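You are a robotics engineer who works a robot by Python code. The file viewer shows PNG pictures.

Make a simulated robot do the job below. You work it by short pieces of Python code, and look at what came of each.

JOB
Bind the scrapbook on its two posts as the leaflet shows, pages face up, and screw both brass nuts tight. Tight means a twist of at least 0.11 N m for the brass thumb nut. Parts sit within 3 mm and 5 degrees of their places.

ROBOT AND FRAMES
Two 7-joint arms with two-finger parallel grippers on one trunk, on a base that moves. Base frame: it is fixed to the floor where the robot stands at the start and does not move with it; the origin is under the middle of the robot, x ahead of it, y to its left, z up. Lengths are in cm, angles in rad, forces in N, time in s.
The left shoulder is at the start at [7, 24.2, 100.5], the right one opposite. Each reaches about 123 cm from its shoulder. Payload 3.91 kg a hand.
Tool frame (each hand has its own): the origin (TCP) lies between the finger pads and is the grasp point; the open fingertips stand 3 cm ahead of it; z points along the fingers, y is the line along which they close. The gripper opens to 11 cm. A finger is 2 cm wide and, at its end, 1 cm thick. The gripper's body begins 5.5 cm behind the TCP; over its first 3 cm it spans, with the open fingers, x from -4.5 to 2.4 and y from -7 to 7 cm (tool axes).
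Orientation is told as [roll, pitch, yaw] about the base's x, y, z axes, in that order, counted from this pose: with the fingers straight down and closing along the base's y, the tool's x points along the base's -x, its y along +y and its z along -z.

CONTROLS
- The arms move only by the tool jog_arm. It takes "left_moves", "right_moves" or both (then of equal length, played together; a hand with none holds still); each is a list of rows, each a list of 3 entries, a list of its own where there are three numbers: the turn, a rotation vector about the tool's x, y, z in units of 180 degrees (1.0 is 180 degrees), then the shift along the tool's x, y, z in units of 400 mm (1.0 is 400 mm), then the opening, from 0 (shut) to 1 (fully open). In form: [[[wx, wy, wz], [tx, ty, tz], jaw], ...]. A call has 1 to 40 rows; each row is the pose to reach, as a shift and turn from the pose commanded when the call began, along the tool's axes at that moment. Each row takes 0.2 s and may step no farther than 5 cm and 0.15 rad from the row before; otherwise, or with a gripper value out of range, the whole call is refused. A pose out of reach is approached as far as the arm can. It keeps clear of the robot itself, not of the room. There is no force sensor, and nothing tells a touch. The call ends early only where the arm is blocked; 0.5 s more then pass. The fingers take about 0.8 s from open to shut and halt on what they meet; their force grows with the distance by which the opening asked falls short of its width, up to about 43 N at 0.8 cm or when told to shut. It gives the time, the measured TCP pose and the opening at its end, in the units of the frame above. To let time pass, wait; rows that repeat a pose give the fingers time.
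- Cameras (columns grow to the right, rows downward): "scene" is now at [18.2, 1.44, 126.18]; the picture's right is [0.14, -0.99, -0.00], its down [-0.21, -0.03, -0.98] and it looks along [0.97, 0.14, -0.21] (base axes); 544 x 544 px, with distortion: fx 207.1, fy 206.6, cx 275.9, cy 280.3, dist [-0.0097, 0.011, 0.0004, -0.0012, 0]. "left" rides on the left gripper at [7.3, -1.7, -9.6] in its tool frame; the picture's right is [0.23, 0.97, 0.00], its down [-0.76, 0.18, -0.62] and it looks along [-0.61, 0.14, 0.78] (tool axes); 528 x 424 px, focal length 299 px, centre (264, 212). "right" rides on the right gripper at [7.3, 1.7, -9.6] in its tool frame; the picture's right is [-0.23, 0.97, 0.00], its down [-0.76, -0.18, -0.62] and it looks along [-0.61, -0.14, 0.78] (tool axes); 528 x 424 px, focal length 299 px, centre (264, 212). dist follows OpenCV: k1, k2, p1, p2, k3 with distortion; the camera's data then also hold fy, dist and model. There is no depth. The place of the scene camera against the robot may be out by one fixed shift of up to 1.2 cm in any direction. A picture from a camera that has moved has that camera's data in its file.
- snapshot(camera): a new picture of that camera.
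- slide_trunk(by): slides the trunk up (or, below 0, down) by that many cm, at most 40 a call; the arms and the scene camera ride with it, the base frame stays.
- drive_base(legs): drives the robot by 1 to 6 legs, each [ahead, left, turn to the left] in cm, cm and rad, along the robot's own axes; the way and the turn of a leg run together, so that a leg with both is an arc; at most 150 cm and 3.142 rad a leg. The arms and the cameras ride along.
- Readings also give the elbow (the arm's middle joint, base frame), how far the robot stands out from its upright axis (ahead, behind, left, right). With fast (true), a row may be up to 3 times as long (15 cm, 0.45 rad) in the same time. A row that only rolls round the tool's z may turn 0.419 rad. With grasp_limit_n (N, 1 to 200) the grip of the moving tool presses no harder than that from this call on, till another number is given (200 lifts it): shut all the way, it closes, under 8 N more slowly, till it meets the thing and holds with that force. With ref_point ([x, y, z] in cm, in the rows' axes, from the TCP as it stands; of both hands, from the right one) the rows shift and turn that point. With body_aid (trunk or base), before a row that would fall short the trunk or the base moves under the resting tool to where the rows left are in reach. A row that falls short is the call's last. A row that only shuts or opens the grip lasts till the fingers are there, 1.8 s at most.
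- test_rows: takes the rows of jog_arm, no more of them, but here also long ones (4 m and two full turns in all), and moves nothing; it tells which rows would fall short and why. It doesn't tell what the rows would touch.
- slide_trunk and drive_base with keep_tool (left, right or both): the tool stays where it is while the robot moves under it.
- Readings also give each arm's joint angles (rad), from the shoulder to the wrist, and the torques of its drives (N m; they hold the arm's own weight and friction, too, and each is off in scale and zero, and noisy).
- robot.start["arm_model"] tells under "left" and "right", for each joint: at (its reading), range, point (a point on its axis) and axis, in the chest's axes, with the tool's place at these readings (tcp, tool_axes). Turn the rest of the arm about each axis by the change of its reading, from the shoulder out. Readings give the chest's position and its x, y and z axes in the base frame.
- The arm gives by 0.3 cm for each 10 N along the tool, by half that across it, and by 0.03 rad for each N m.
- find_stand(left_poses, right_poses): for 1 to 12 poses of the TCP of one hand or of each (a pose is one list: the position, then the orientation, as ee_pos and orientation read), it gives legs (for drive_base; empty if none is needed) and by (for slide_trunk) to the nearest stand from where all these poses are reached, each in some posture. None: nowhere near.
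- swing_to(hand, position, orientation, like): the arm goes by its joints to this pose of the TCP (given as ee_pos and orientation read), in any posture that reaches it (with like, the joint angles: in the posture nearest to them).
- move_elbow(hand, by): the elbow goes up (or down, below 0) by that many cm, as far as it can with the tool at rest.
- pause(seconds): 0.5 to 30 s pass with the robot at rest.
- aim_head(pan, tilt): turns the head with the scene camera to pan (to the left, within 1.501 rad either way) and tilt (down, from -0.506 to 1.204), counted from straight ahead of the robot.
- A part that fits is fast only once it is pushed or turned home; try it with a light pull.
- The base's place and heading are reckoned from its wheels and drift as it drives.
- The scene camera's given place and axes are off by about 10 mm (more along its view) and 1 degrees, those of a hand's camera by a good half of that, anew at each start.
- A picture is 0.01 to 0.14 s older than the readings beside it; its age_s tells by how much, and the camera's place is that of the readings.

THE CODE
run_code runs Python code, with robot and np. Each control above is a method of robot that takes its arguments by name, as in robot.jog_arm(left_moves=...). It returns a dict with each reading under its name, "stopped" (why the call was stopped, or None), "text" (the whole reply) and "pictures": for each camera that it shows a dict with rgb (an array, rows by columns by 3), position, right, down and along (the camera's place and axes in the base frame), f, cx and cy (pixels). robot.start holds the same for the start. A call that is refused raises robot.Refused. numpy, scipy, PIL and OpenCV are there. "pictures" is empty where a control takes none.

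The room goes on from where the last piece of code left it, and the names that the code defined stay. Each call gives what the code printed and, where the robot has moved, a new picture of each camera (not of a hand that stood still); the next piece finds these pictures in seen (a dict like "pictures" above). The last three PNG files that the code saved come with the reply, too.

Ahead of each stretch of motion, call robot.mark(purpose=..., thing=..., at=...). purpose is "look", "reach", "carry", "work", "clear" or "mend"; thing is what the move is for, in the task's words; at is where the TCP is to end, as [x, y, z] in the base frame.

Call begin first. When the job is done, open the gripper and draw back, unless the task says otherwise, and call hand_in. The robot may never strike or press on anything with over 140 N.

Request:
begin()

```text
The code runs in /workdir/runs/start0.
clock: 0.0
left_ee_pos: [88.34, 3.44, 109.97]
left_orientation: [0.002, -0.001, -0.001]
left_grip_width: 10.97
left_joint angles: [1.691, 0.337, -1.173, 1.292, 1.553, -2.016, 0.974]
left_joint torques: [52.55, 2.18, 16.6, 1.73, 0.24, -0.14, 0.04]
left_elbow: [58.68, 38.62, 108.13]
right_ee_pos: [70.64, -30.15, 109.63]
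right_orientation: [0.001, 0.0, -0.001]
right_grip_width: 11.03
right_joint angles: [1.723, 0.922, -1.197, 1.841, -1.34, 2.014, -2.154]
right_joint torques: [44.97, -5.12, 13.46, -0.05, -0.48, -0.1, 0.4]
right_elbow: [41.51, -65.2, 107.0]
trunk travel left (down, up): [-45.0, 49.0]
robot x, y, heading: [-0.13, -0.22, -0.001]
stands out: [94.8, 27.0, 48.4, 74.9]
chest position: [1.04, -0.22, 100.48]
chest axes: [[0.9999, 0.0, -0.0107], [0.0, 1.0, 0.0022], [0.0107, -0.0022, 0.9999]]
head pan, tilt: [0.145, 0.206]
at 0 s; pictures: scene, right, left
```

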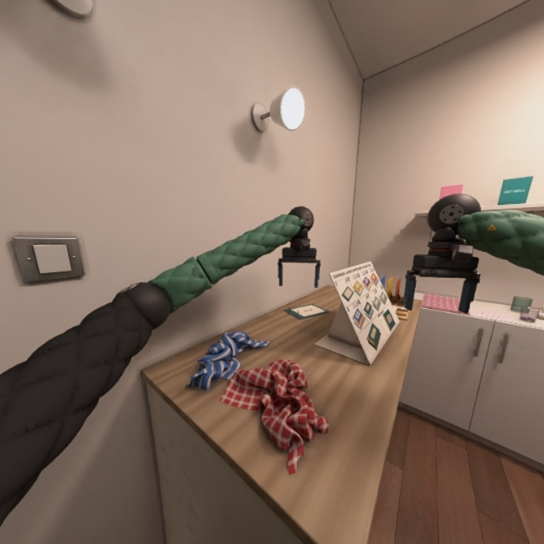

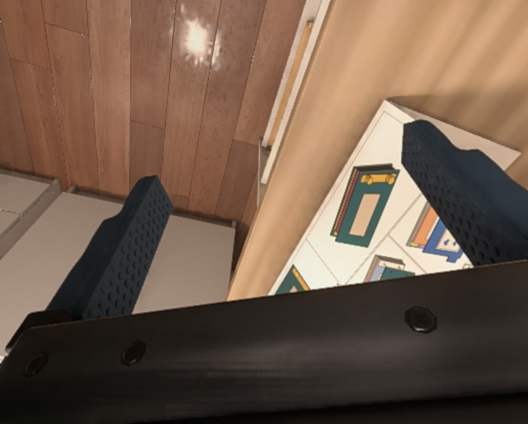

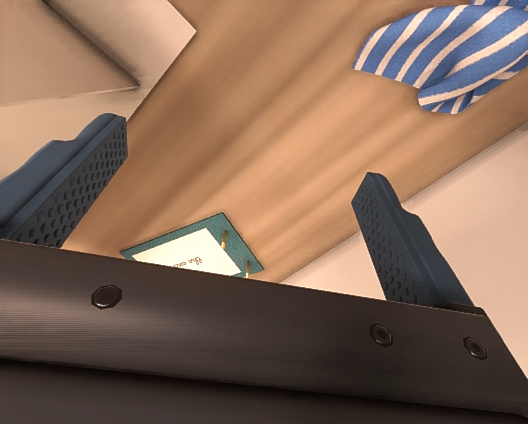

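```python
import numpy as np, cv2
from PIL import Image
S=robot.start
print(S.keys())
for k,v in S['pictures'].items():
    print(k,{a:(b if a!='rgb' else b.shape) for a,b in v.items()})
print(S['arm_model'])
def save(p,name,box=None,s=2):
    im=Image.fromarray(p['rgb'] if isinstance(p,dict) else p)
    if box: im=im.crop(box)
    im=im.resize((int(im.width*s),int(im.height*s)),Image.LANCZOS); im.save(name)
save(S['pictures']['scene'],'a.png',(260,220,460,400),5)
```

```text
dict_keys(['stopped', 'text', 'clock', 'left_ee_pos', 'left_orientation', 'left_grip_width', 'left_joint angles', 'left_joint torques', 'left_elbow', 'right_ee_pos', 'right_orientation', 'right_grip_width', 'right_joint angles', 'right_joint torques', 'right_elbow', 'trunk travel left (down, up)', 'robot x, y, heading', 'stands out', 'chest position', 'chest axes', 'head pan, tilt', 'pictures', 'arm_model'])
scene {'position': array([ 18.2 ,   1.44, 126.18]), 'right': array([ 0.1437, -0.9896, -0.0037]), 'down': array([-0.2123, -0.0271, -0.9768]), 'along': array([ 0.9666,  0.1411, -0.214 ]), 'f': 207.1, 'cx': 275.9, 'cy': 280.3, 'fy': 206.6, 'dist': array([-0.0097,  0.011 ,  0.0004, -0.0012,  0.    ]), 'model': 'radial', 'age_s': 0.034, 'rgb': (544, 544, 3)}
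right {'position': array([ 63.36, -28.35, 119.24]), 'right': array([2.283e-01, 9.736e-01, 1.000e-04]), 'down': array([ 0.7618, -0.1786,  0.6228]), 'along': array([ 0.6064, -0.1421, -0.7824]), 'f': 299.3, 'cx': 264.0, 'cy': 212.0, 'age_s': 0.051, 'rgb': (424, 528, 3)}
left {'position': array([ 81.05,   1.81, 119.51]), 'right': array([-0.227 ,  0.9739,  0.0014]), 'down': array([0.7616, 0.1767, 0.6234]), 'along': array([ 0.6069,  0.1426, -0.7819]), 'f': 299.3, 'cx': 264.0, 'cy': 212.0, 'age_s': 0.053, 'rgb': (424, 528, 3)}
{'left': {'at': [1.69105, 0.3365, -1.17304, 1.29207, 1.55422, -2.01586, 0.97302], 'range': [[-1.15192, 2.96706], [-0.40143, 2.56563], [-2.56563, 2.56563], [0.03491, 2.51327], [-2.86234, 2.86234], [-2.00713, 2.00713], [-3.00197, 3.00197]], 'point': [[5.92, 15.81, 0.1], [5.92, 24.47, 0.09], [21.11, 29.83, 2.07], [57.47, 39.12, 8.29], [68.52, 29.29, 15.37], [85.46, 4.0, 30.41], [85.58, 3.99, 24.91]], 'axis': [[0.0, -1.0, 0.0022], [-0.1306, 0.0022, 0.9914], [-0.9358, -0.3304, -0.1225], [0.2472, -0.3677, -0.8965], [-0.499, 0.7448, -0.443], [-0.8264, -0.5629, -0.0155], [-0.0207, 0.0029, 0.9998]], 'slides': [False, False, False, False, False, False, False], 'tcp': [85.85, 3.95, 11.41], 'tool_axes': [[-0.9998, -0.0002, -0.0207], [-0.0001, 1.0, -0.0029], [0.0207, -0.0029, -0.9998]]}, 'right': {'at': [1.72299, 0.92206, -1.19642, 1.84202, -1.34024, 2.01359, -2.15374], 'range': [[-1.15192, 2.96706], [-0.40143, 2.56563], [-2.56563, 2.56563], [0.03491, 2.51327], [-2.86234, 2.86234], [-2.00713, 2.00713], [-3.00197, 3.00197]], 'point': [[5.92, -15.36, 0.17], [5.92, -24.03, 0.19], [15.59, -36.95, 1.81], [40.66, -65.02, 7.37], [51.26, -55.23, 15.16], [67.84, -29.56, 29.94], [67.95, -29.58, 24.44]], 'axis': [[0.0, -1.0, 0.0022], [0.1621, -0.0022, -0.9868], [0.5961, -0.7967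, 0.0997], [-0.4384, -0.219, 0.8717], [0.4884, 0.7562, 0.4355], [-0.8348, 0.5503, -0.0194], [0.0205, -0.004, -0.9998]], 'slides': [False, False, False, False, False, False, False], 'tcp': [68.23, -29.64, 10.95], 'tool_axes': [[-0.9998, -0.0002, -0.0205], [-0.0001, 1.0, -0.0041], [0.0205, -0.004, -0.9998]]}}
at 0 s; pictures: a.png
```

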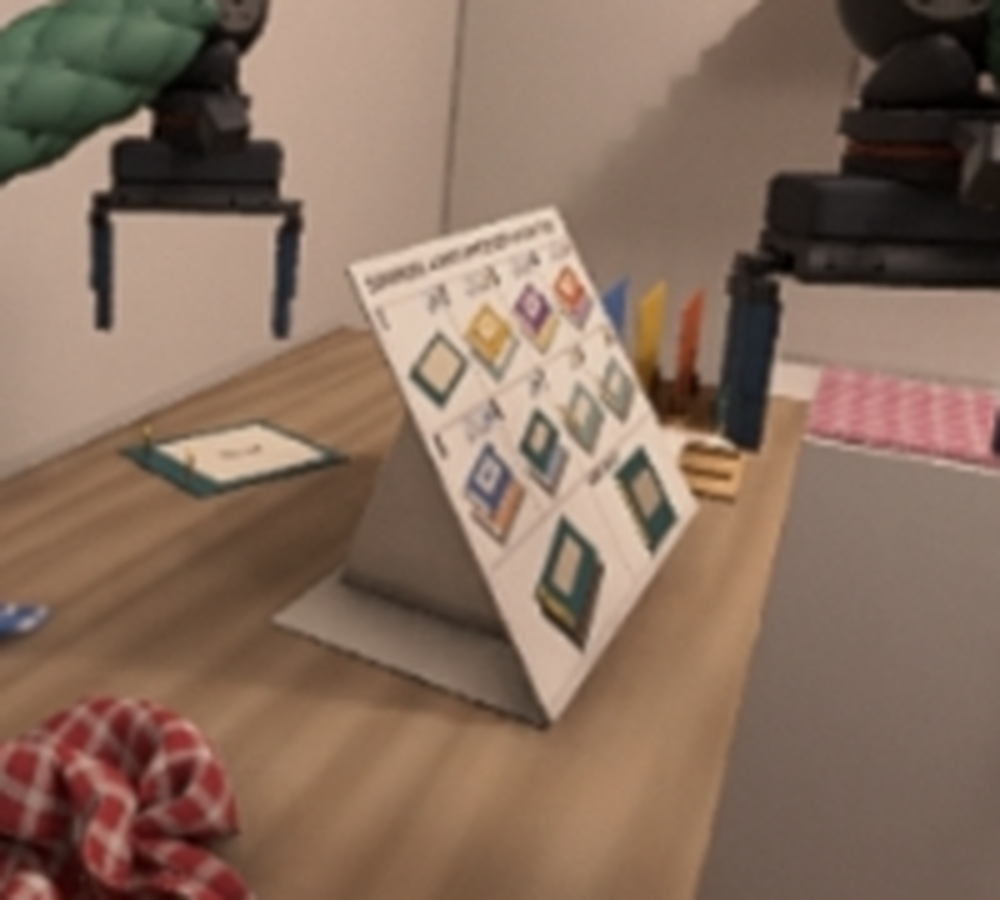

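```python
from scipy.spatial.transform import Rotation as Rot
def ray(p,u,v):
    if 'dist' in p:
        K=np.array([[p['f'],0,p['cx']],[0,p.get('fy',p['f']),p['cy']],[0,0,1.]])
        x,y=cv2.undistortPoints(np.array([[[u,v]]],float),K,np.array(p['dist'],float))[0,0]
    else:
        x,y=(u-p['cx'])/p['f'],(v-p['cy'])/p['f']
    d=np.array(p['along'])+x*np.array(p['right'])+y*np.array(p['down'])
    return np.array(p['position'],float),d/np.linalg.norm(d)
def onz(p,u,v,z):
    o,d=ray(p,u,v); return o+d*(z-o[2])/d[2]
def tri(*obs):
    A=np.zeros((3,3));b=np.zeros(3);rs=[]
    for p,u,v in obs:
        o,d=ray(p,u,v);M=np.eye(3)-np.outer(d,d);A+=M;b+=M@o;rs.append((o,M))
    X=np.linalg.solve(A,b)
    return X,[round(float(np.linalg.norm(M@(X-o))),2) for o,M in rs]
def proj(p,X):
    X=np.atleast_2d(X)-np.array(p['position'])
    c=np.stack([X@p['right'],X@p['down'],X@p['along']],1)
    if 'dist' in p:
        K=np.array([[p['f'],0,p['cx']],[0,p.get('fy',p['f']),p['cy']],[0,0,1.]])
        return cv2.projectPoints(c,np.zeros(3),np.zeros(3),K,np.array(p['dist'],float))[0][:,0]
    return np.stack([p['cx']+p['f']*c[:,0]/c[:,2],p['cy']+p['f']*c[:,1]/c[:,2]],1)
np.set_printoptions(precision=2,suppress=True,linewidth=150)
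P0=S['pictures']
sc,L,R=P0['scene'],P0['left'],P0['right']
print(tri((sc,260+203/5,220+496/5),(L,223,212)))
print(tri((sc,260+123/5,220+453/5),(L,264,271)))
print(tri((sc,260+275/5,220+622/5),(L,196,29)))
print(tri((sc,260+548/5,220+727/5),(R,387,99)))
for z in (84,87):
  for n,(u,v) in dict(c1=(141,371),edge1=(318,543),edge2=(368,543),far1=(420,300),far2=(329,285),e3=(399,400)).items(): print(z,n,onz(sc,u,v,z))
save(sc,'a.png',None,2)
```

```text
(array([105.74,   2.63,  89.23]), [0.46, 0.46])
(array([116.77,  10.81,  88.59]), [0.65, 0.65])
(array([86.21, -2.88, 88.26]), [0.32, 0.32])
(array([ 76.08, -18.28,  88.12]), [0.14, 0.14])
84 c1 [69.59 52.38 84.  ]
84 edge1 [39.57 -1.29 84.  ]
84 edge2 [40.65 -8.18 84.  ]
84 far1 [160.68 -73.86  84.  ]
84 far2 [195.81 -18.77  84.  ]
84 e3 [ 68.24 -23.61  84.  ]
87 c1 [65.94 48.75 87.  ]
87 edge1 [38.05 -1.1  87.  ]
87 edge2 [39.05 -7.5  87.  ]
87 far1 [150.55 -68.51  87.  ]
87 far2 [183.18 -17.33  87.  ]
87 e3 [ 64.68 -21.83  87.  ]
at 0 s; pictures: a.png
```

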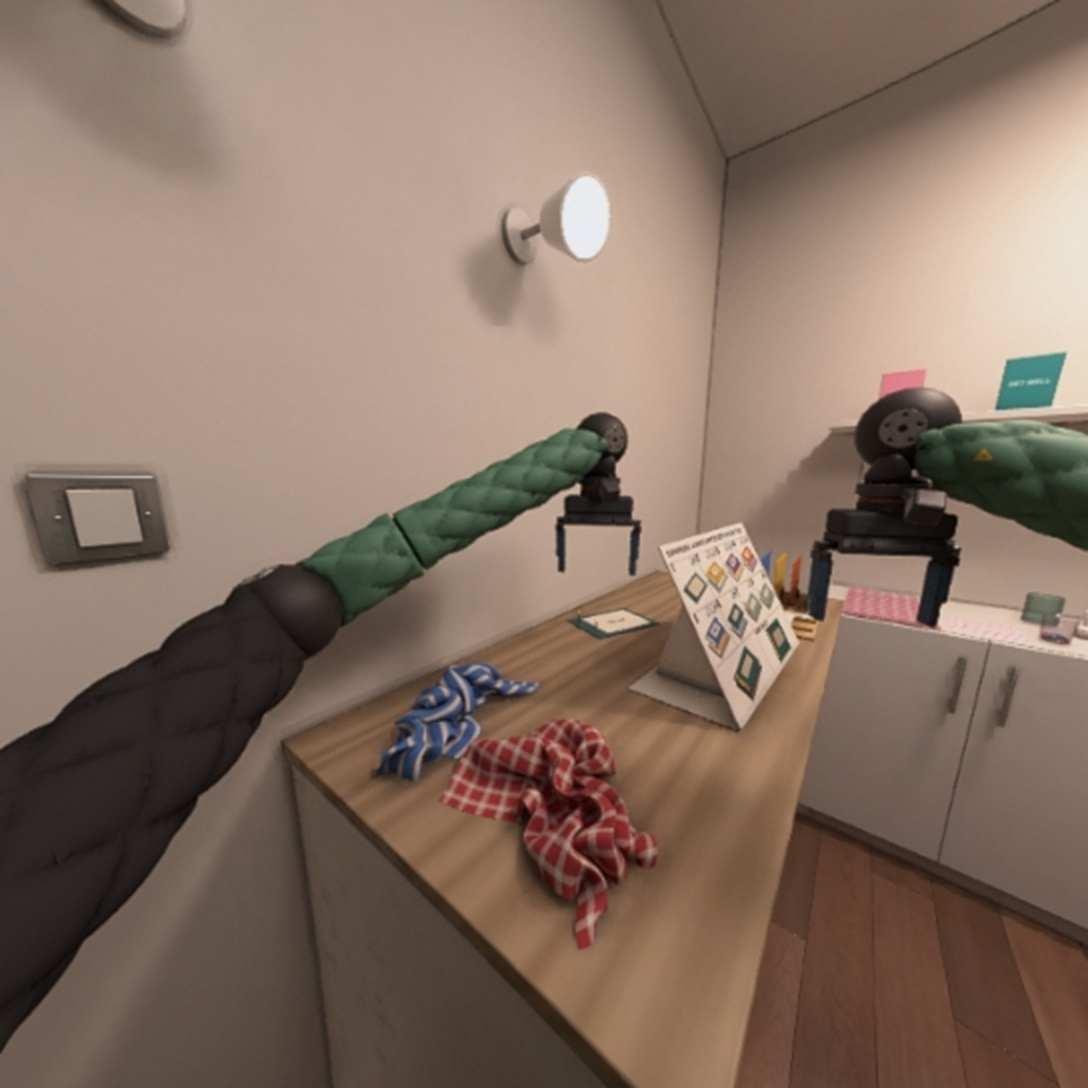

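```python
for (u,v) in [(399,408),(470,437),(543,470)]: print(onz(sc,u,v,0))
robot.mark(purpose="look",thing="floor in front of the table",at=[70.6,-30.2,109.6])
r=robot.aim_head(pan=-0.9,tilt=0.55)
print(r['text'])
```

```text
[159.74 -70.19   0.  ]
[ 142.83 -104.79    0.  ]
[ 129.71 -128.73    0.  ]
clock: 1.7
left_ee_pos: [88.35, 3.43, 109.98]
left_orientation: [0.003, 0.001, -0.001]
left_grip_width: 10.97
left_joint angles: [1.691, 0.335, -1.173, 1.292, 1.553, -2.018, 0.972]
left_joint torques: [52.13, 1.9, 16.27, 1.91, 0.26, -0.24, 0.07]
left_elbow: [58.34, 38.8, 108.06]
right_ee_pos: [70.63, -30.17, 109.63]
right_orientation: [0.002, 0.002, -0.001]
right_grip_width: 11.03
right_joint angles: [1.723, 0.922, -1.196, 1.841, -1.339, 2.014, -2.154]
right_joint torques: [43.6, -3.65, 13.19, 0.37, -0.39, 0.02, 0.3]
right_elbow: [41.51, -65.2, 107.0]
trunk travel left (down, up): [-45.0, 49.0]
robot x, y, heading: [-0.13, -0.22, -0.001]
stands out: [94.8, 27.0, 48.4, 74.9]
chest position: [1.04, -0.23, 100.48]
chest axes: [[0.9999, 0.0, -0.0107], [0.0, 1.0, 0.0023], [0.0107, -0.0023, 0.9999]]
head pan, tilt: [-0.901, 0.552]
at 2 s; pictures: scene
```

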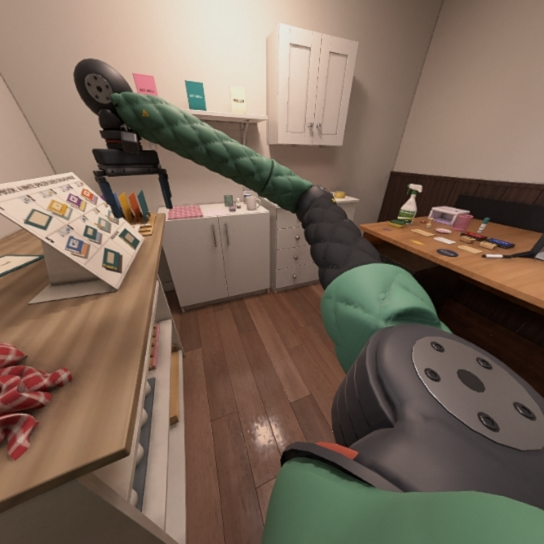

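```python
sc2=seen['scene']
save(sc2,'a.png',None,2)
save(sc2,'b.png',(0,160,200,320),5)
e=np.array([0.876,-0.482,0]);n=np.array([0.482,0.876,0]);O=np.array([38.5,-7.2,0])
def sn(X): return np.array([(X-O)@e,(X-O)@n,X[2]])
for nm,u,v,z in [('corner',130,455,88),('far',164,214,88),('mid',150,320,88),('desk1',360,225,75),('desk2',543,305,75),('cab',183,310,0),('cab2',272,292,0),('cab3',320,280,0),('tb',186,543,0),('tb2',182,345,0)]:
    X=onz(sc2,u,v,z);print(nm,X,sn(X))
print(sn(np.zeros(3)))
```

```text
corner [34.95 -5.98 88.  ] [-3.7  -0.64 88.  ]
far [150.57 -69.3   88.  ] [128.11  -0.38  88.  ]
mid [ 59.1  -19.34  88.  ] [23.89 -0.7  88.  ]
desk1 [  59.52 -170.67   75.  ] [  97.2  -133.07   75.  ]
desk2 [ -25.84 -116.18   75.  ] [  -3.83 -126.48   75.  ]
cab [167.35 -70.18   0.  ] [143.23   6.93   0.  ]
cab2 [ 122.94 -142.19    0.  ] [139.03 -77.56   0.  ]
cab3 [  95.96 -193.89    0.  ] [ 140.32 -135.85    0.  ]
tb [46.98 -0.5   0.  ] [4.2  9.96 0.  ]
tb2 [131.58 -48.08   0.  ] [101.25   9.06   0.  ]
[-37.2  -12.25   0.  ]
at 2 s; pictures: a.png, b.png
```

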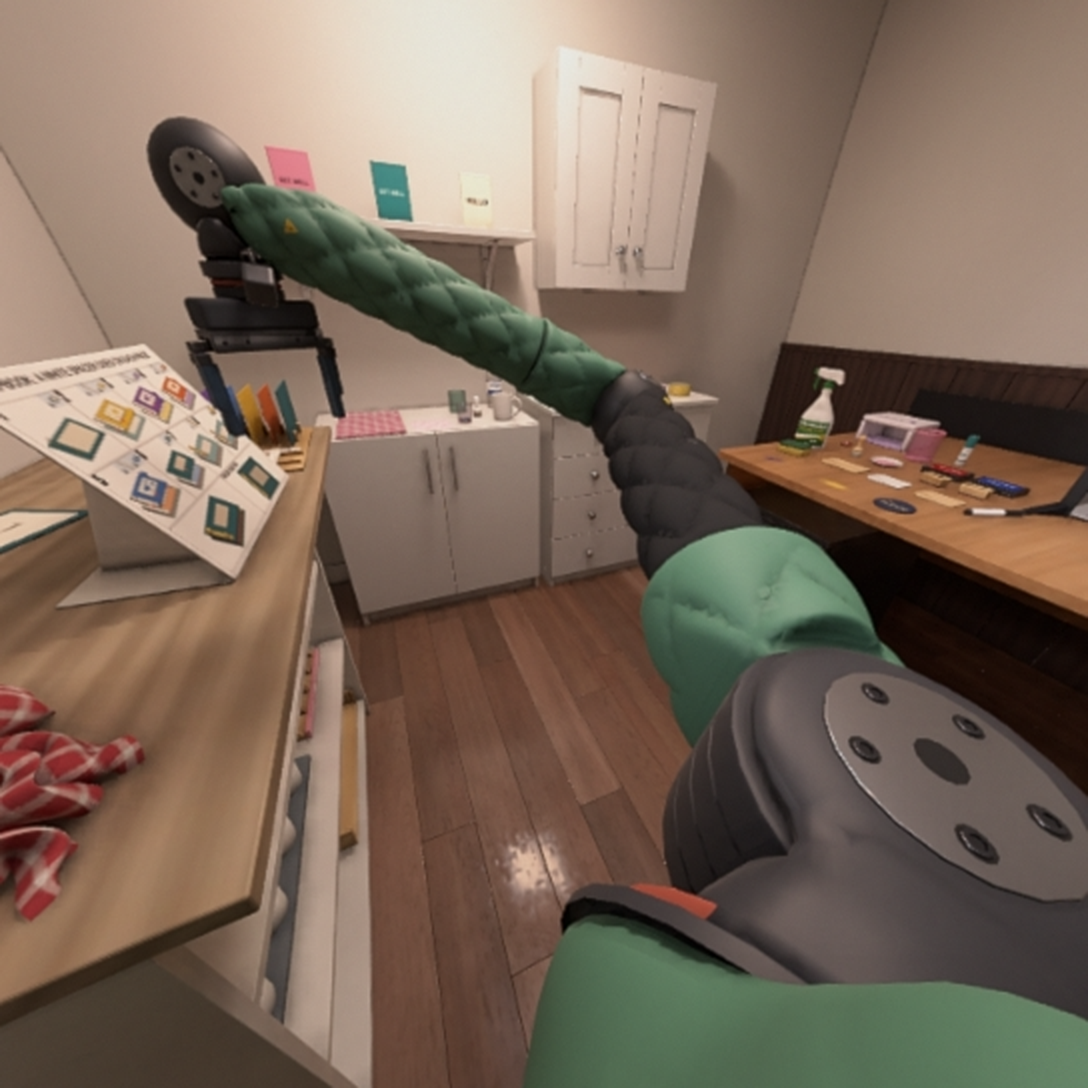

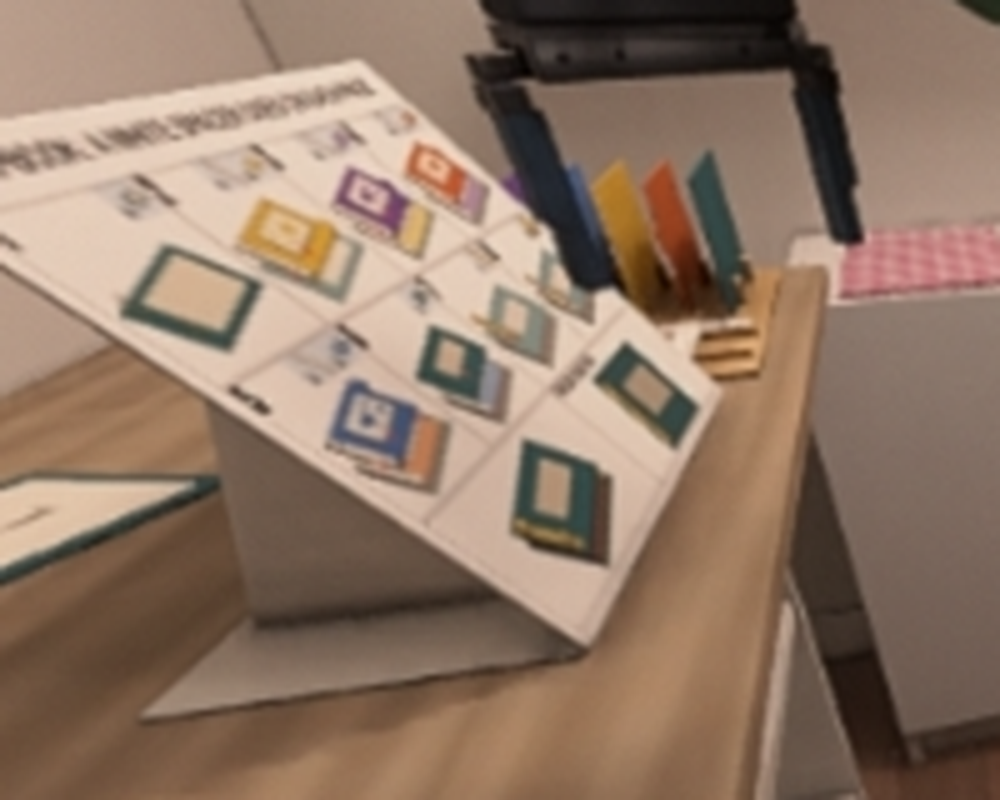

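```python
def onplane(p,u,v,P,N):
    o,d=ray(p,u,v);return o+d*((P-o)@N)/(d@N)
print('leaf TL',sn(onplane(sc,260+347/5,220+265/5,O+38.3*e,e)))
print('leaf BR',sn(onz(sc,260+697/5,220+512/5,88)),sn(onz(sc2,722/5,160+392/5,88)))
print('leaf TR',sn(onplane(sc,260+555/5,220+207/5,O+70*e,e)))
print('lamp',sn(onplane(sc,260,117,O+62*n,n)))
print('rack',sn(onz(sc2,740/5,160+320/5,88)),sn(onz(sc2,755/5,160+375/5,88)))
b=onz(sc2,407,224,75);print('bottle',sn(b),sn(onplane(sc2,414,184,b,n)))
print('cab top',sn(onplane(sc2,268,211,O+140*e,e)))
print('shelf',sn(onplane(sc2,265,118,O+165*e,e)))
```

```text
leaf TL [ 38.29  22.6  114.63]
leaf BR [79.47  5.69 88.  ] [84.64  6.3  88.  ]
leaf TR [ 69.98  17.81 115.38]
lamp [ 52.49  61.98 174.13]
rack [108.35   6.86  88.  ] [88.52  3.93 88.  ]
bottle [  85.9 -169.4   75. ] [  91.   -169.4   102.78]
cab top [139.96 -74.72  80.75]
shelf [164.95 -82.82 143.46]
at 2 s; pictures: none, as the robot has not moved
```

```python
def arc_leg(cur,tgt):
    x,y,h=cur;X,Y,H=tgt;th=H-h
    c=np.array([X-x,Y-y]);a=-h-th/2
    v=np.array([np.cos(a)*c[0]-np.sin(a)*c[1],np.sin(a)*c[0]+np.cos(a)*c[1]])
    if abs(th)>1e-6: v*= (th/2)/np.sin(th/2)
    return [float(v[0]),float(v[1]),float(th)]
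H=np.arctan2(n[1],n[0])
T=O+27*e-64*n
leg=arc_leg(r['robot x, y, heading'],(T[0],T[1],H));print(T,leg)
robot.mark(purpose="reach",thing="scrapbook parts, passing the leaflet",at=list(T+70.6*n+30*e+[0,0,127.6]))
r=robot.slide_trunk(by=18)
r=robot.drive_base(legs=[leg]);print(r['text'])
r=robot.aim_head(pan=-0.55,tilt=0.6)
```

```text
[ 31.3  -76.28   0.  ] [-12.175851757417247, -85.48650557587628, 1.06877784639201]
clock: 10.2
left_ee_pos: [70.72, 2.1, 127.81]
left_orientation: [0.002, 0.002, 1.07]
left_grip_width: 10.97
left_joint angles: [1.686, 0.34, -1.168, 1.3, 1.552, -2.019, 0.977]
left_joint torques: [52.72, 1.35, 16.57, 1.57, 0.26, -0.28, 0.08]
left_elbow: [25.54, -6.81, 126.1]
right_ee_pos: [91.86, -29.45, 127.82]
right_orientation: [0.002, 0.001, 1.071]
right_grip_width: 11.03
right_joint angles: [1.717, 0.923, -1.192, 1.848, -1.34, 2.014, -2.15]
right_joint torques: [42.87, -3.31, 14.37, -0.38, -0.53, -0.16, 0.45]
right_elbow: [108.99, -71.44, 125.05]
trunk travel left (down, up): [-63.2, 30.8]
robot x, y, heading: [31.56, -77.04, 1.067]
stands out: [94.8, 27.0, 48.6, 74.9]
chest position: [32.29, -75.91, 118.49]
chest axes: [[0.4803, 0.8771, -0.0107], [-0.8771, 0.4803, 0.0018], [0.0068, 0.0085, 0.9999]]
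head pan, tilt: [-0.901, 0.552]
cut short: leg 1
at 11 s; pictures: scene, right, left
```

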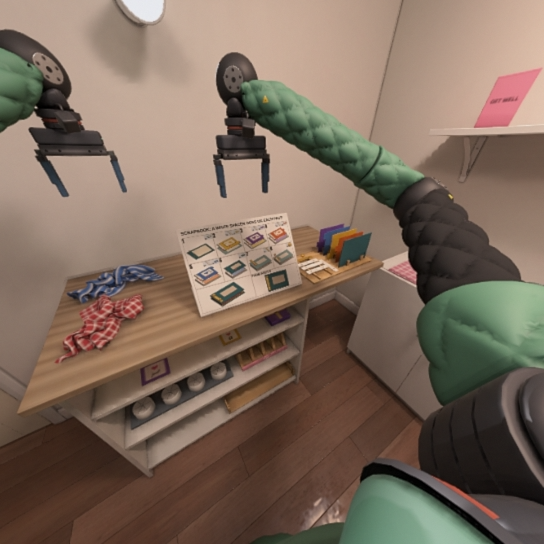

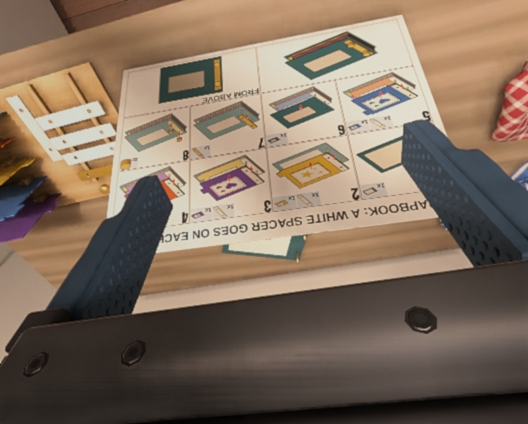

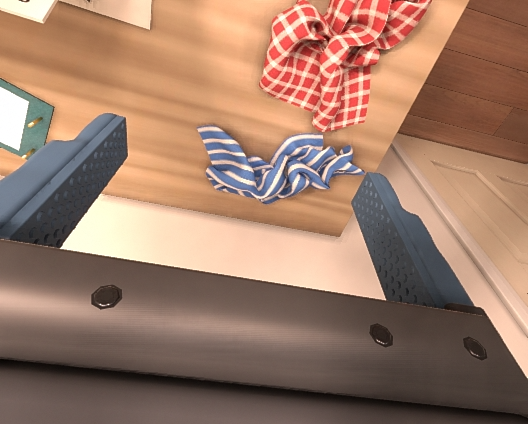

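```python
P1=dict(seen)
im=P1['right']['rgb']
src=np.float32([[441,219],[95,256],[123,69],[402,14]])
dst=np.float32([[0,0],[1400,0],[1400,1000],[0,1000]])
M=cv2.getPerspectiveTransform(src,dst)
Image.fromarray(cv2.warpPerspective(im,M,(1400,1000),flags=cv2.INTER_LANCZOS4)).save('a.png')
save(np.ascontiguousarray(im[::-1,::-1]),'b.png',(380,160,528,380),6)
save(P1['scene'],'c.png',(160,200,400,330),6)
```

```text
at 11 s; pictures: a.png, b.png, c.png
```

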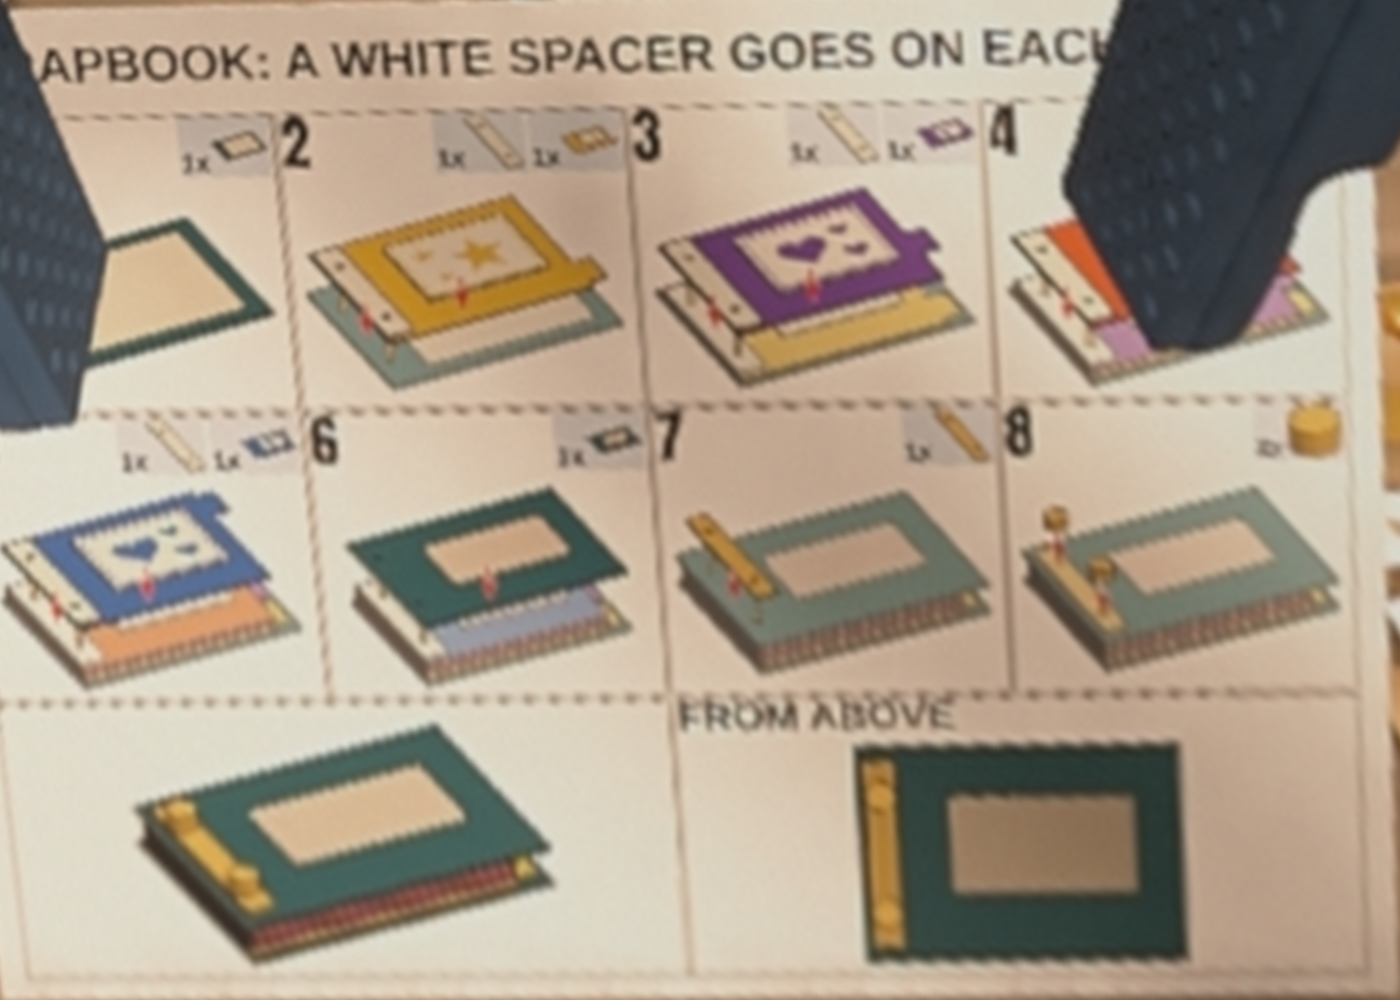

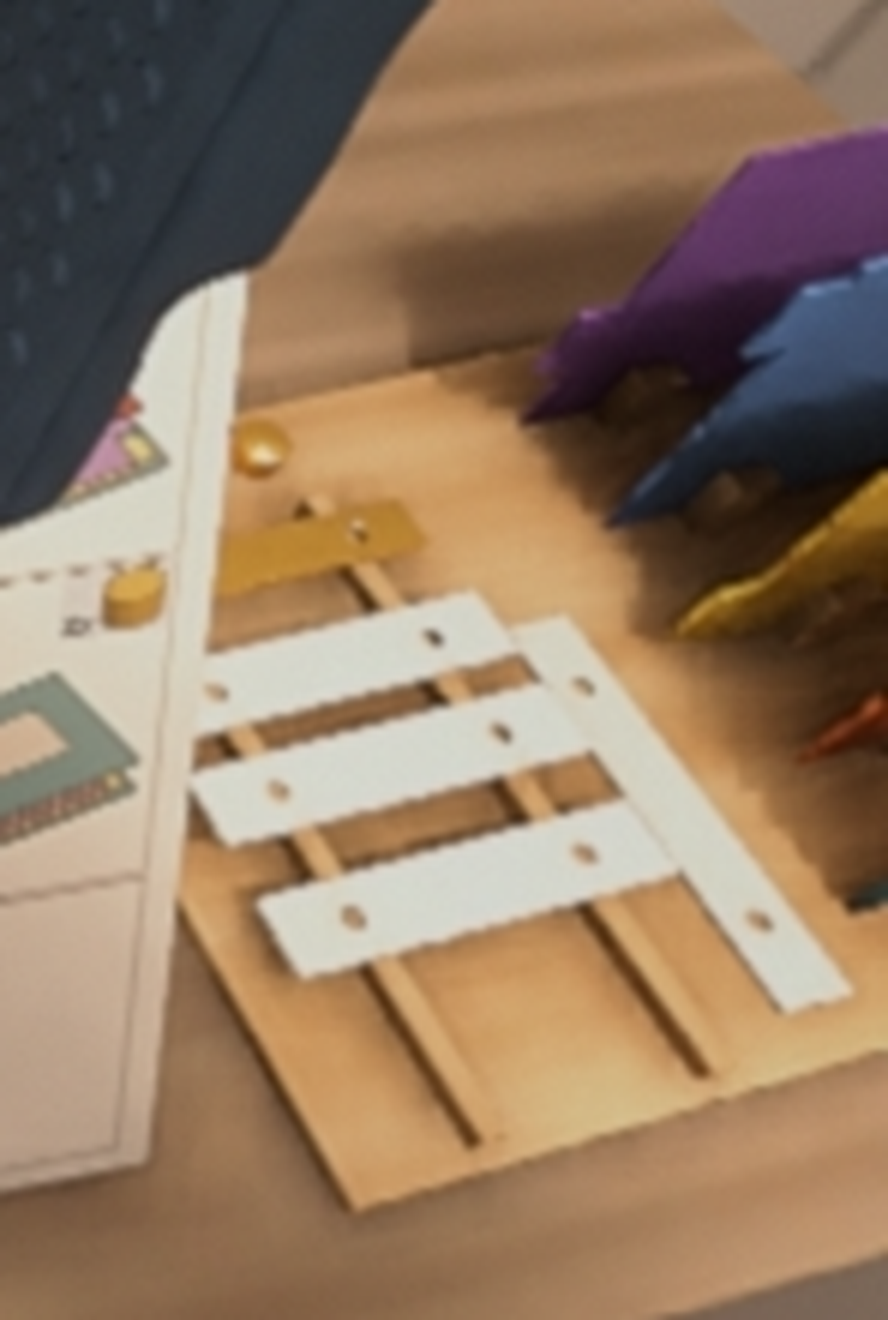

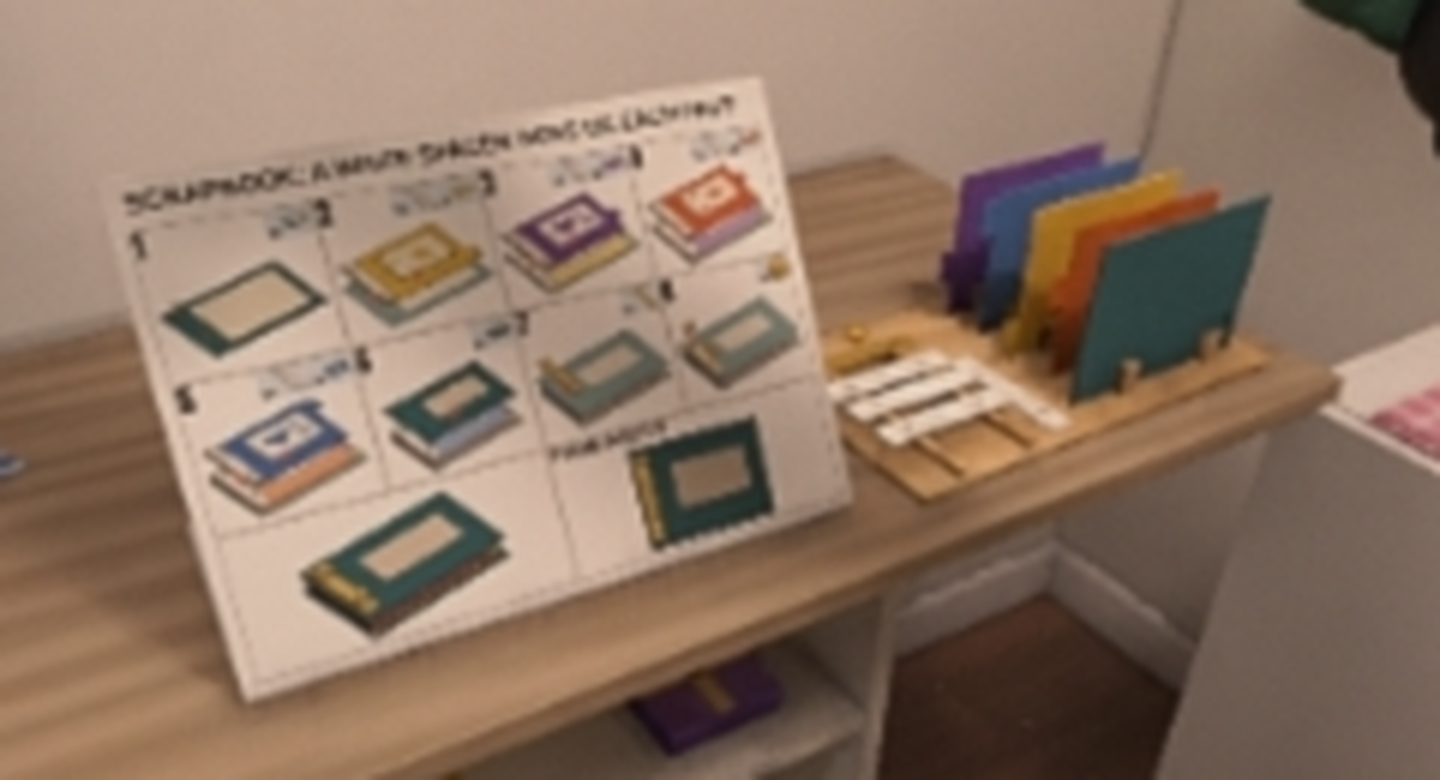

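```python
save(np.ascontiguousarray(L['rgb']),'a.png',(110,200,280,290),8)
save(P1['left'],'b.png',(0,60,100,180),8)
save(P1['right'],'c.png',(210,220,320,280),10)
zt=88.2
for nm,u,v in [('a',223,212),('b',264,271),('c',121,251)]: print(nm,sn(onz(L,u,v,zt)))
for nm,u,v in [('a',54,107),('b',43,150)]: print(nm,sn(onz(P1['left'],u,v,zt)))
R1=P1['right'];s1=P1['scene']
def r1(x,y): return (527-(380+x/6)+0.5,423-(160+y/6)+0.5)
def s1p(x,y): return (160+x/6-0.5,200+y/6-0.5)
X,er=tri((R1,*r1(355,1212)),(s1,*s1p(922,500)));print('tray corner',sn(X),er)
X,er=tri((R1,*r1(752,158)),(s1,*s1p(962,178)));print('purple TL',sn(X),er)
X,er=tri((R1,123,69),(s1,*s1p(852,502)));print('leaf BR',sn(X),er)
X,er=tri((R1,402,14),(s1,*s1p(247,703)));print('leaf BL',sn(X),er)
X,er=tri((R1,95,256),(s1,*s1p(760,78)));print('leaf TR',sn(X),er)
for nm,x,y in [('sp1',258,902),('sp1',302,978),('sp1',682,872),('h',353,916),('h',584,853),('sp4',515,628),('sp4',568,617),('sp4',852,992),('sp4',787,1012),('h',582,686),('h',760,920),('nut',260,450)]:
    print(nm,sn(onz(R1,*r1(x,y),89.5)))
gb=onz(s1,*s1p(1072,402),88.8);print('green BL',sn(gb))
for x,y in [(1110,243),(1270,197),(1225,345)]: print(sn(onplane(s1,*s1p(x,y),gb,n)))
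```

```text
a [55.13 41.04 88.2 ]
b [60.37 53.12 88.2 ]
c [71.24 34.21 88.2 ]
a [55.06 40.98 88.2 ]
b [58.48 49.71 88.2 ]
tray corner [83.    2.94 89.78] [0.16, 0.16]
purple TL [101.01  22.15 102.83] [0.5, 0.5]
leaf BR [78.46  4.95 90.08] [0.14, 0.14]
leaf BL [38.44  7.48 89.36] [0.33, 0.33]
leaf TR [ 78.28  17.46 115.76] [0.13, 0.13]
sp1 [84.87 10.39 89.5 ]
sp1 [84.89  8.32 89.5 ]
sp1 [96.56  8.54 89.5 ]
h [87.14  9.48 89.5 ]
h [94.31  9.6  89.5 ]
sp4 [96.85 16.09 89.5 ]
sp4 [98.63 16.06 89.5 ]
sp4 [98.66  4.76 89.5 ]
sp4 [96.64  4.71 89.5 ]
h [97.55 13.99 89.5 ]
h [97.68  6.93 89.5 ]
nut [92.96 23.53 89.5 ]
green BL [103.09   8.22  88.8 ]
[103.7    8.22 102.28]
[121.77   8.22 102.15]
[121.25   8.22  88.88]
at 11 s; pictures: a.png, b.png, c.png
```

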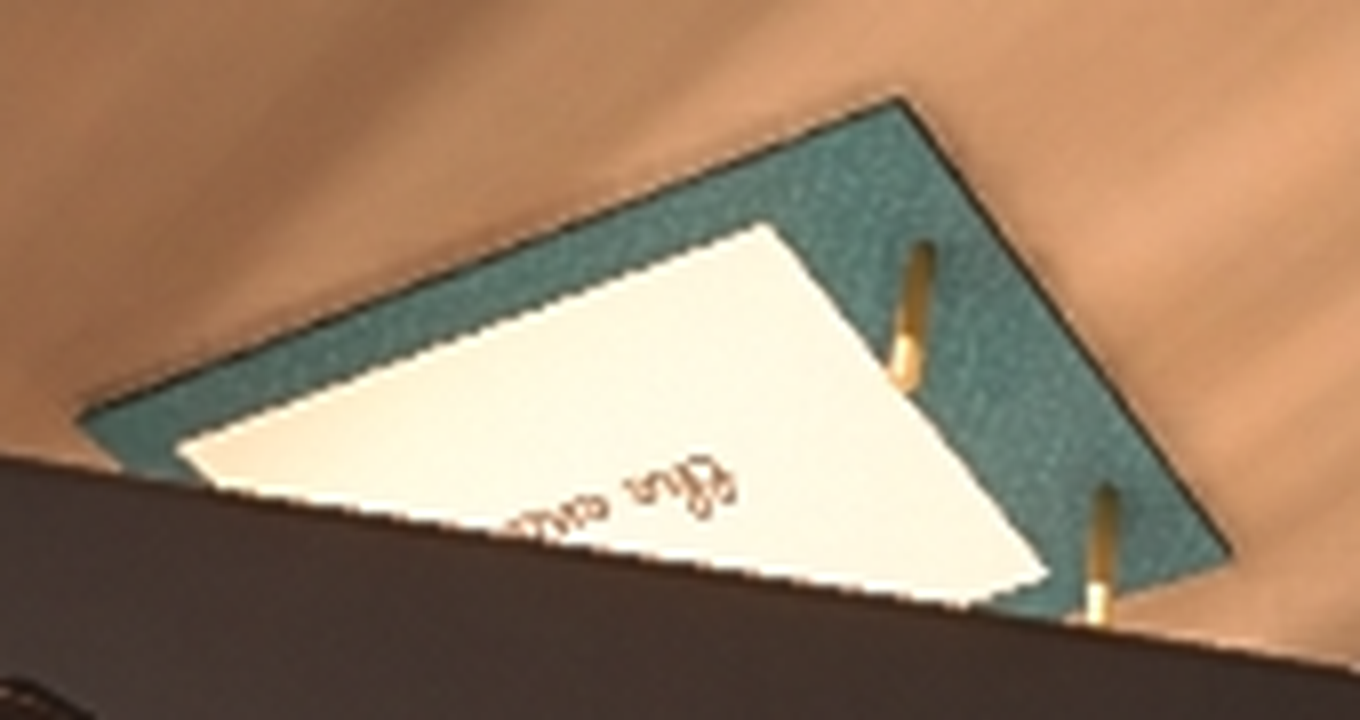

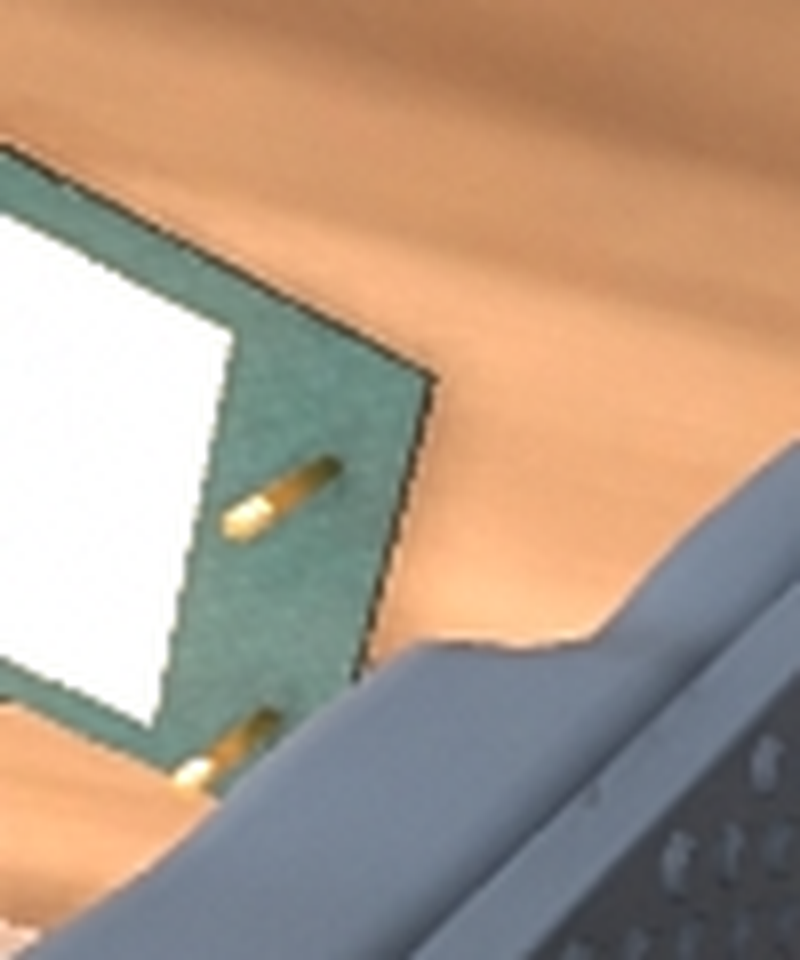

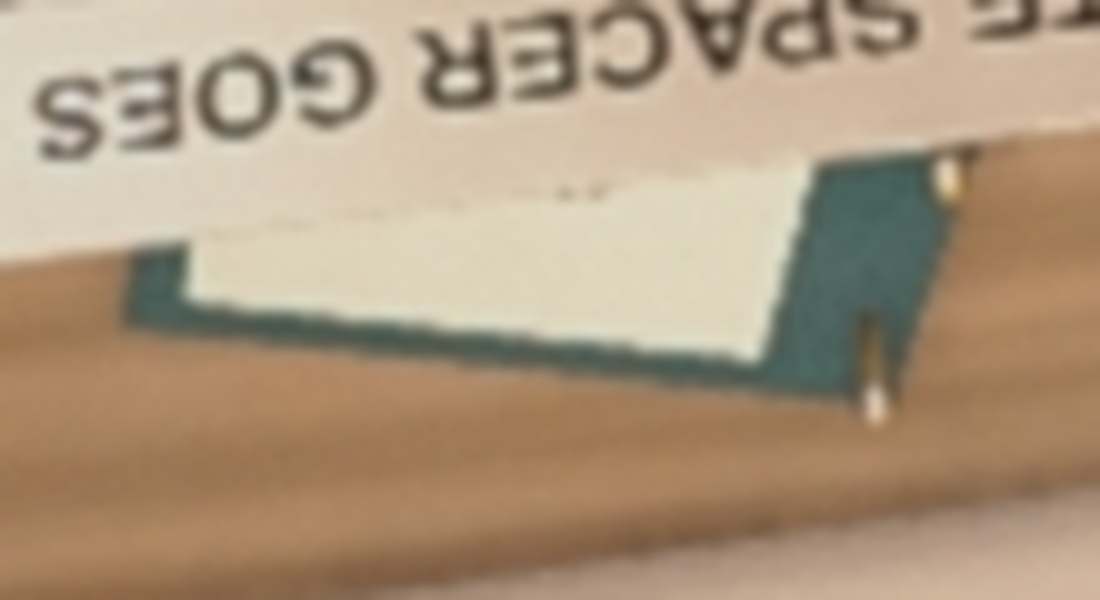

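```python
X,er=tri((sc,414,214),(s1,430,130));print('shelf',sn(X),er)
X,er=tri((sc,290,108),(s1,142,6));print('lamp',sn(X),er)
X,er=tri((sc,141,371),(s1,68,276));print('table back left',sn(X),er)
print('table back right',sn(onz(s1,*s1p(885,155),88.5)),'front right',sn(onz(s1,*s1p(1338,378),88.5)))
print('back edge',sn(onz(P1['left'],338,237,88.3)),sn(onz(P1['left'],130,200,88.3)))
print('corner floor',sn(onz(s1,*s1p(1055,595),0)))
AM=S['arm_model']
def fk(h,q,full=False):
    m=AM[h];Rm=np.eye(3);t=np.zeros(3);pts=[];axs=[]
    for i in range(7):
        p=np.array(m['point'][i]);a=np.array(m['axis'][i]);a=a/np.linalg.norm(a)
        pts.append(Rm@p+t);axs.append(Rm@a)
        Ri=Rot.from_rotvec(a*(q[i]-m['at'][i])).as_matrix()
        t=t+Rm@(p-Ri@p);Rm=Rm@Ri
    tcp=Rm@np.array(m['tcp'])+t;Rt=Rm@np.array(m['tool_axes']).T
    return (tcp,Rt,np.array(pts),np.array(axs)) if full else (tcp,Rt)
R0=np.diag([-1.,1,-1])
def ori2R(o): return Rot.from_euler('xyz',o).as_matrix()@R0
def R2ori(Rm): return Rot.from_matrix(Rm@R0.T).as_euler('xyz')
for h in ('left','right'):
    t,Rt=fk(h,r[h+'_joint angles']);C=np.array(r['chest axes']).T
    print(C@t+r['chest position'],r[h+'_ee_pos'],R2ori(C@Rt),r[h+'_orientation'])
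t=robot.test_rows(right_moves=[[[0,0,0],[0,0,0.1],1]]);print(t)
```

```text
shelf [148.08  11.09 140.93] [1.25, 1.25]
lamp [ 48.29  44.21 168.29] [1.51, 1.51]
table back left [-3.62 59.68 89.59] [0.91, 0.91]
table back right [125.65  60.4   88.5 ] front right [125.32  -0.04  88.5 ]
back edge [-1.27 57.59 88.3 ] [43.69 57.59 88.3 ]
corner floor [173.92  61.13   0.  ]
[ 70.03   1.23 128.83] [70.91, 2.19, 127.96] [-0.   -0.01  1.07] [0.004, 0.002, 1.07]
[ 91.11 -30.43 128.5 ] [91.82, -29.39, 127.72] [-0.   -0.01  1.07] [0.004, 0.001, 1.071]
{'stopped': None, 'text': 'every row is in reach', 'every row is in reach': '', 'pictures': {}}
at 11 s; pictures: scene
```

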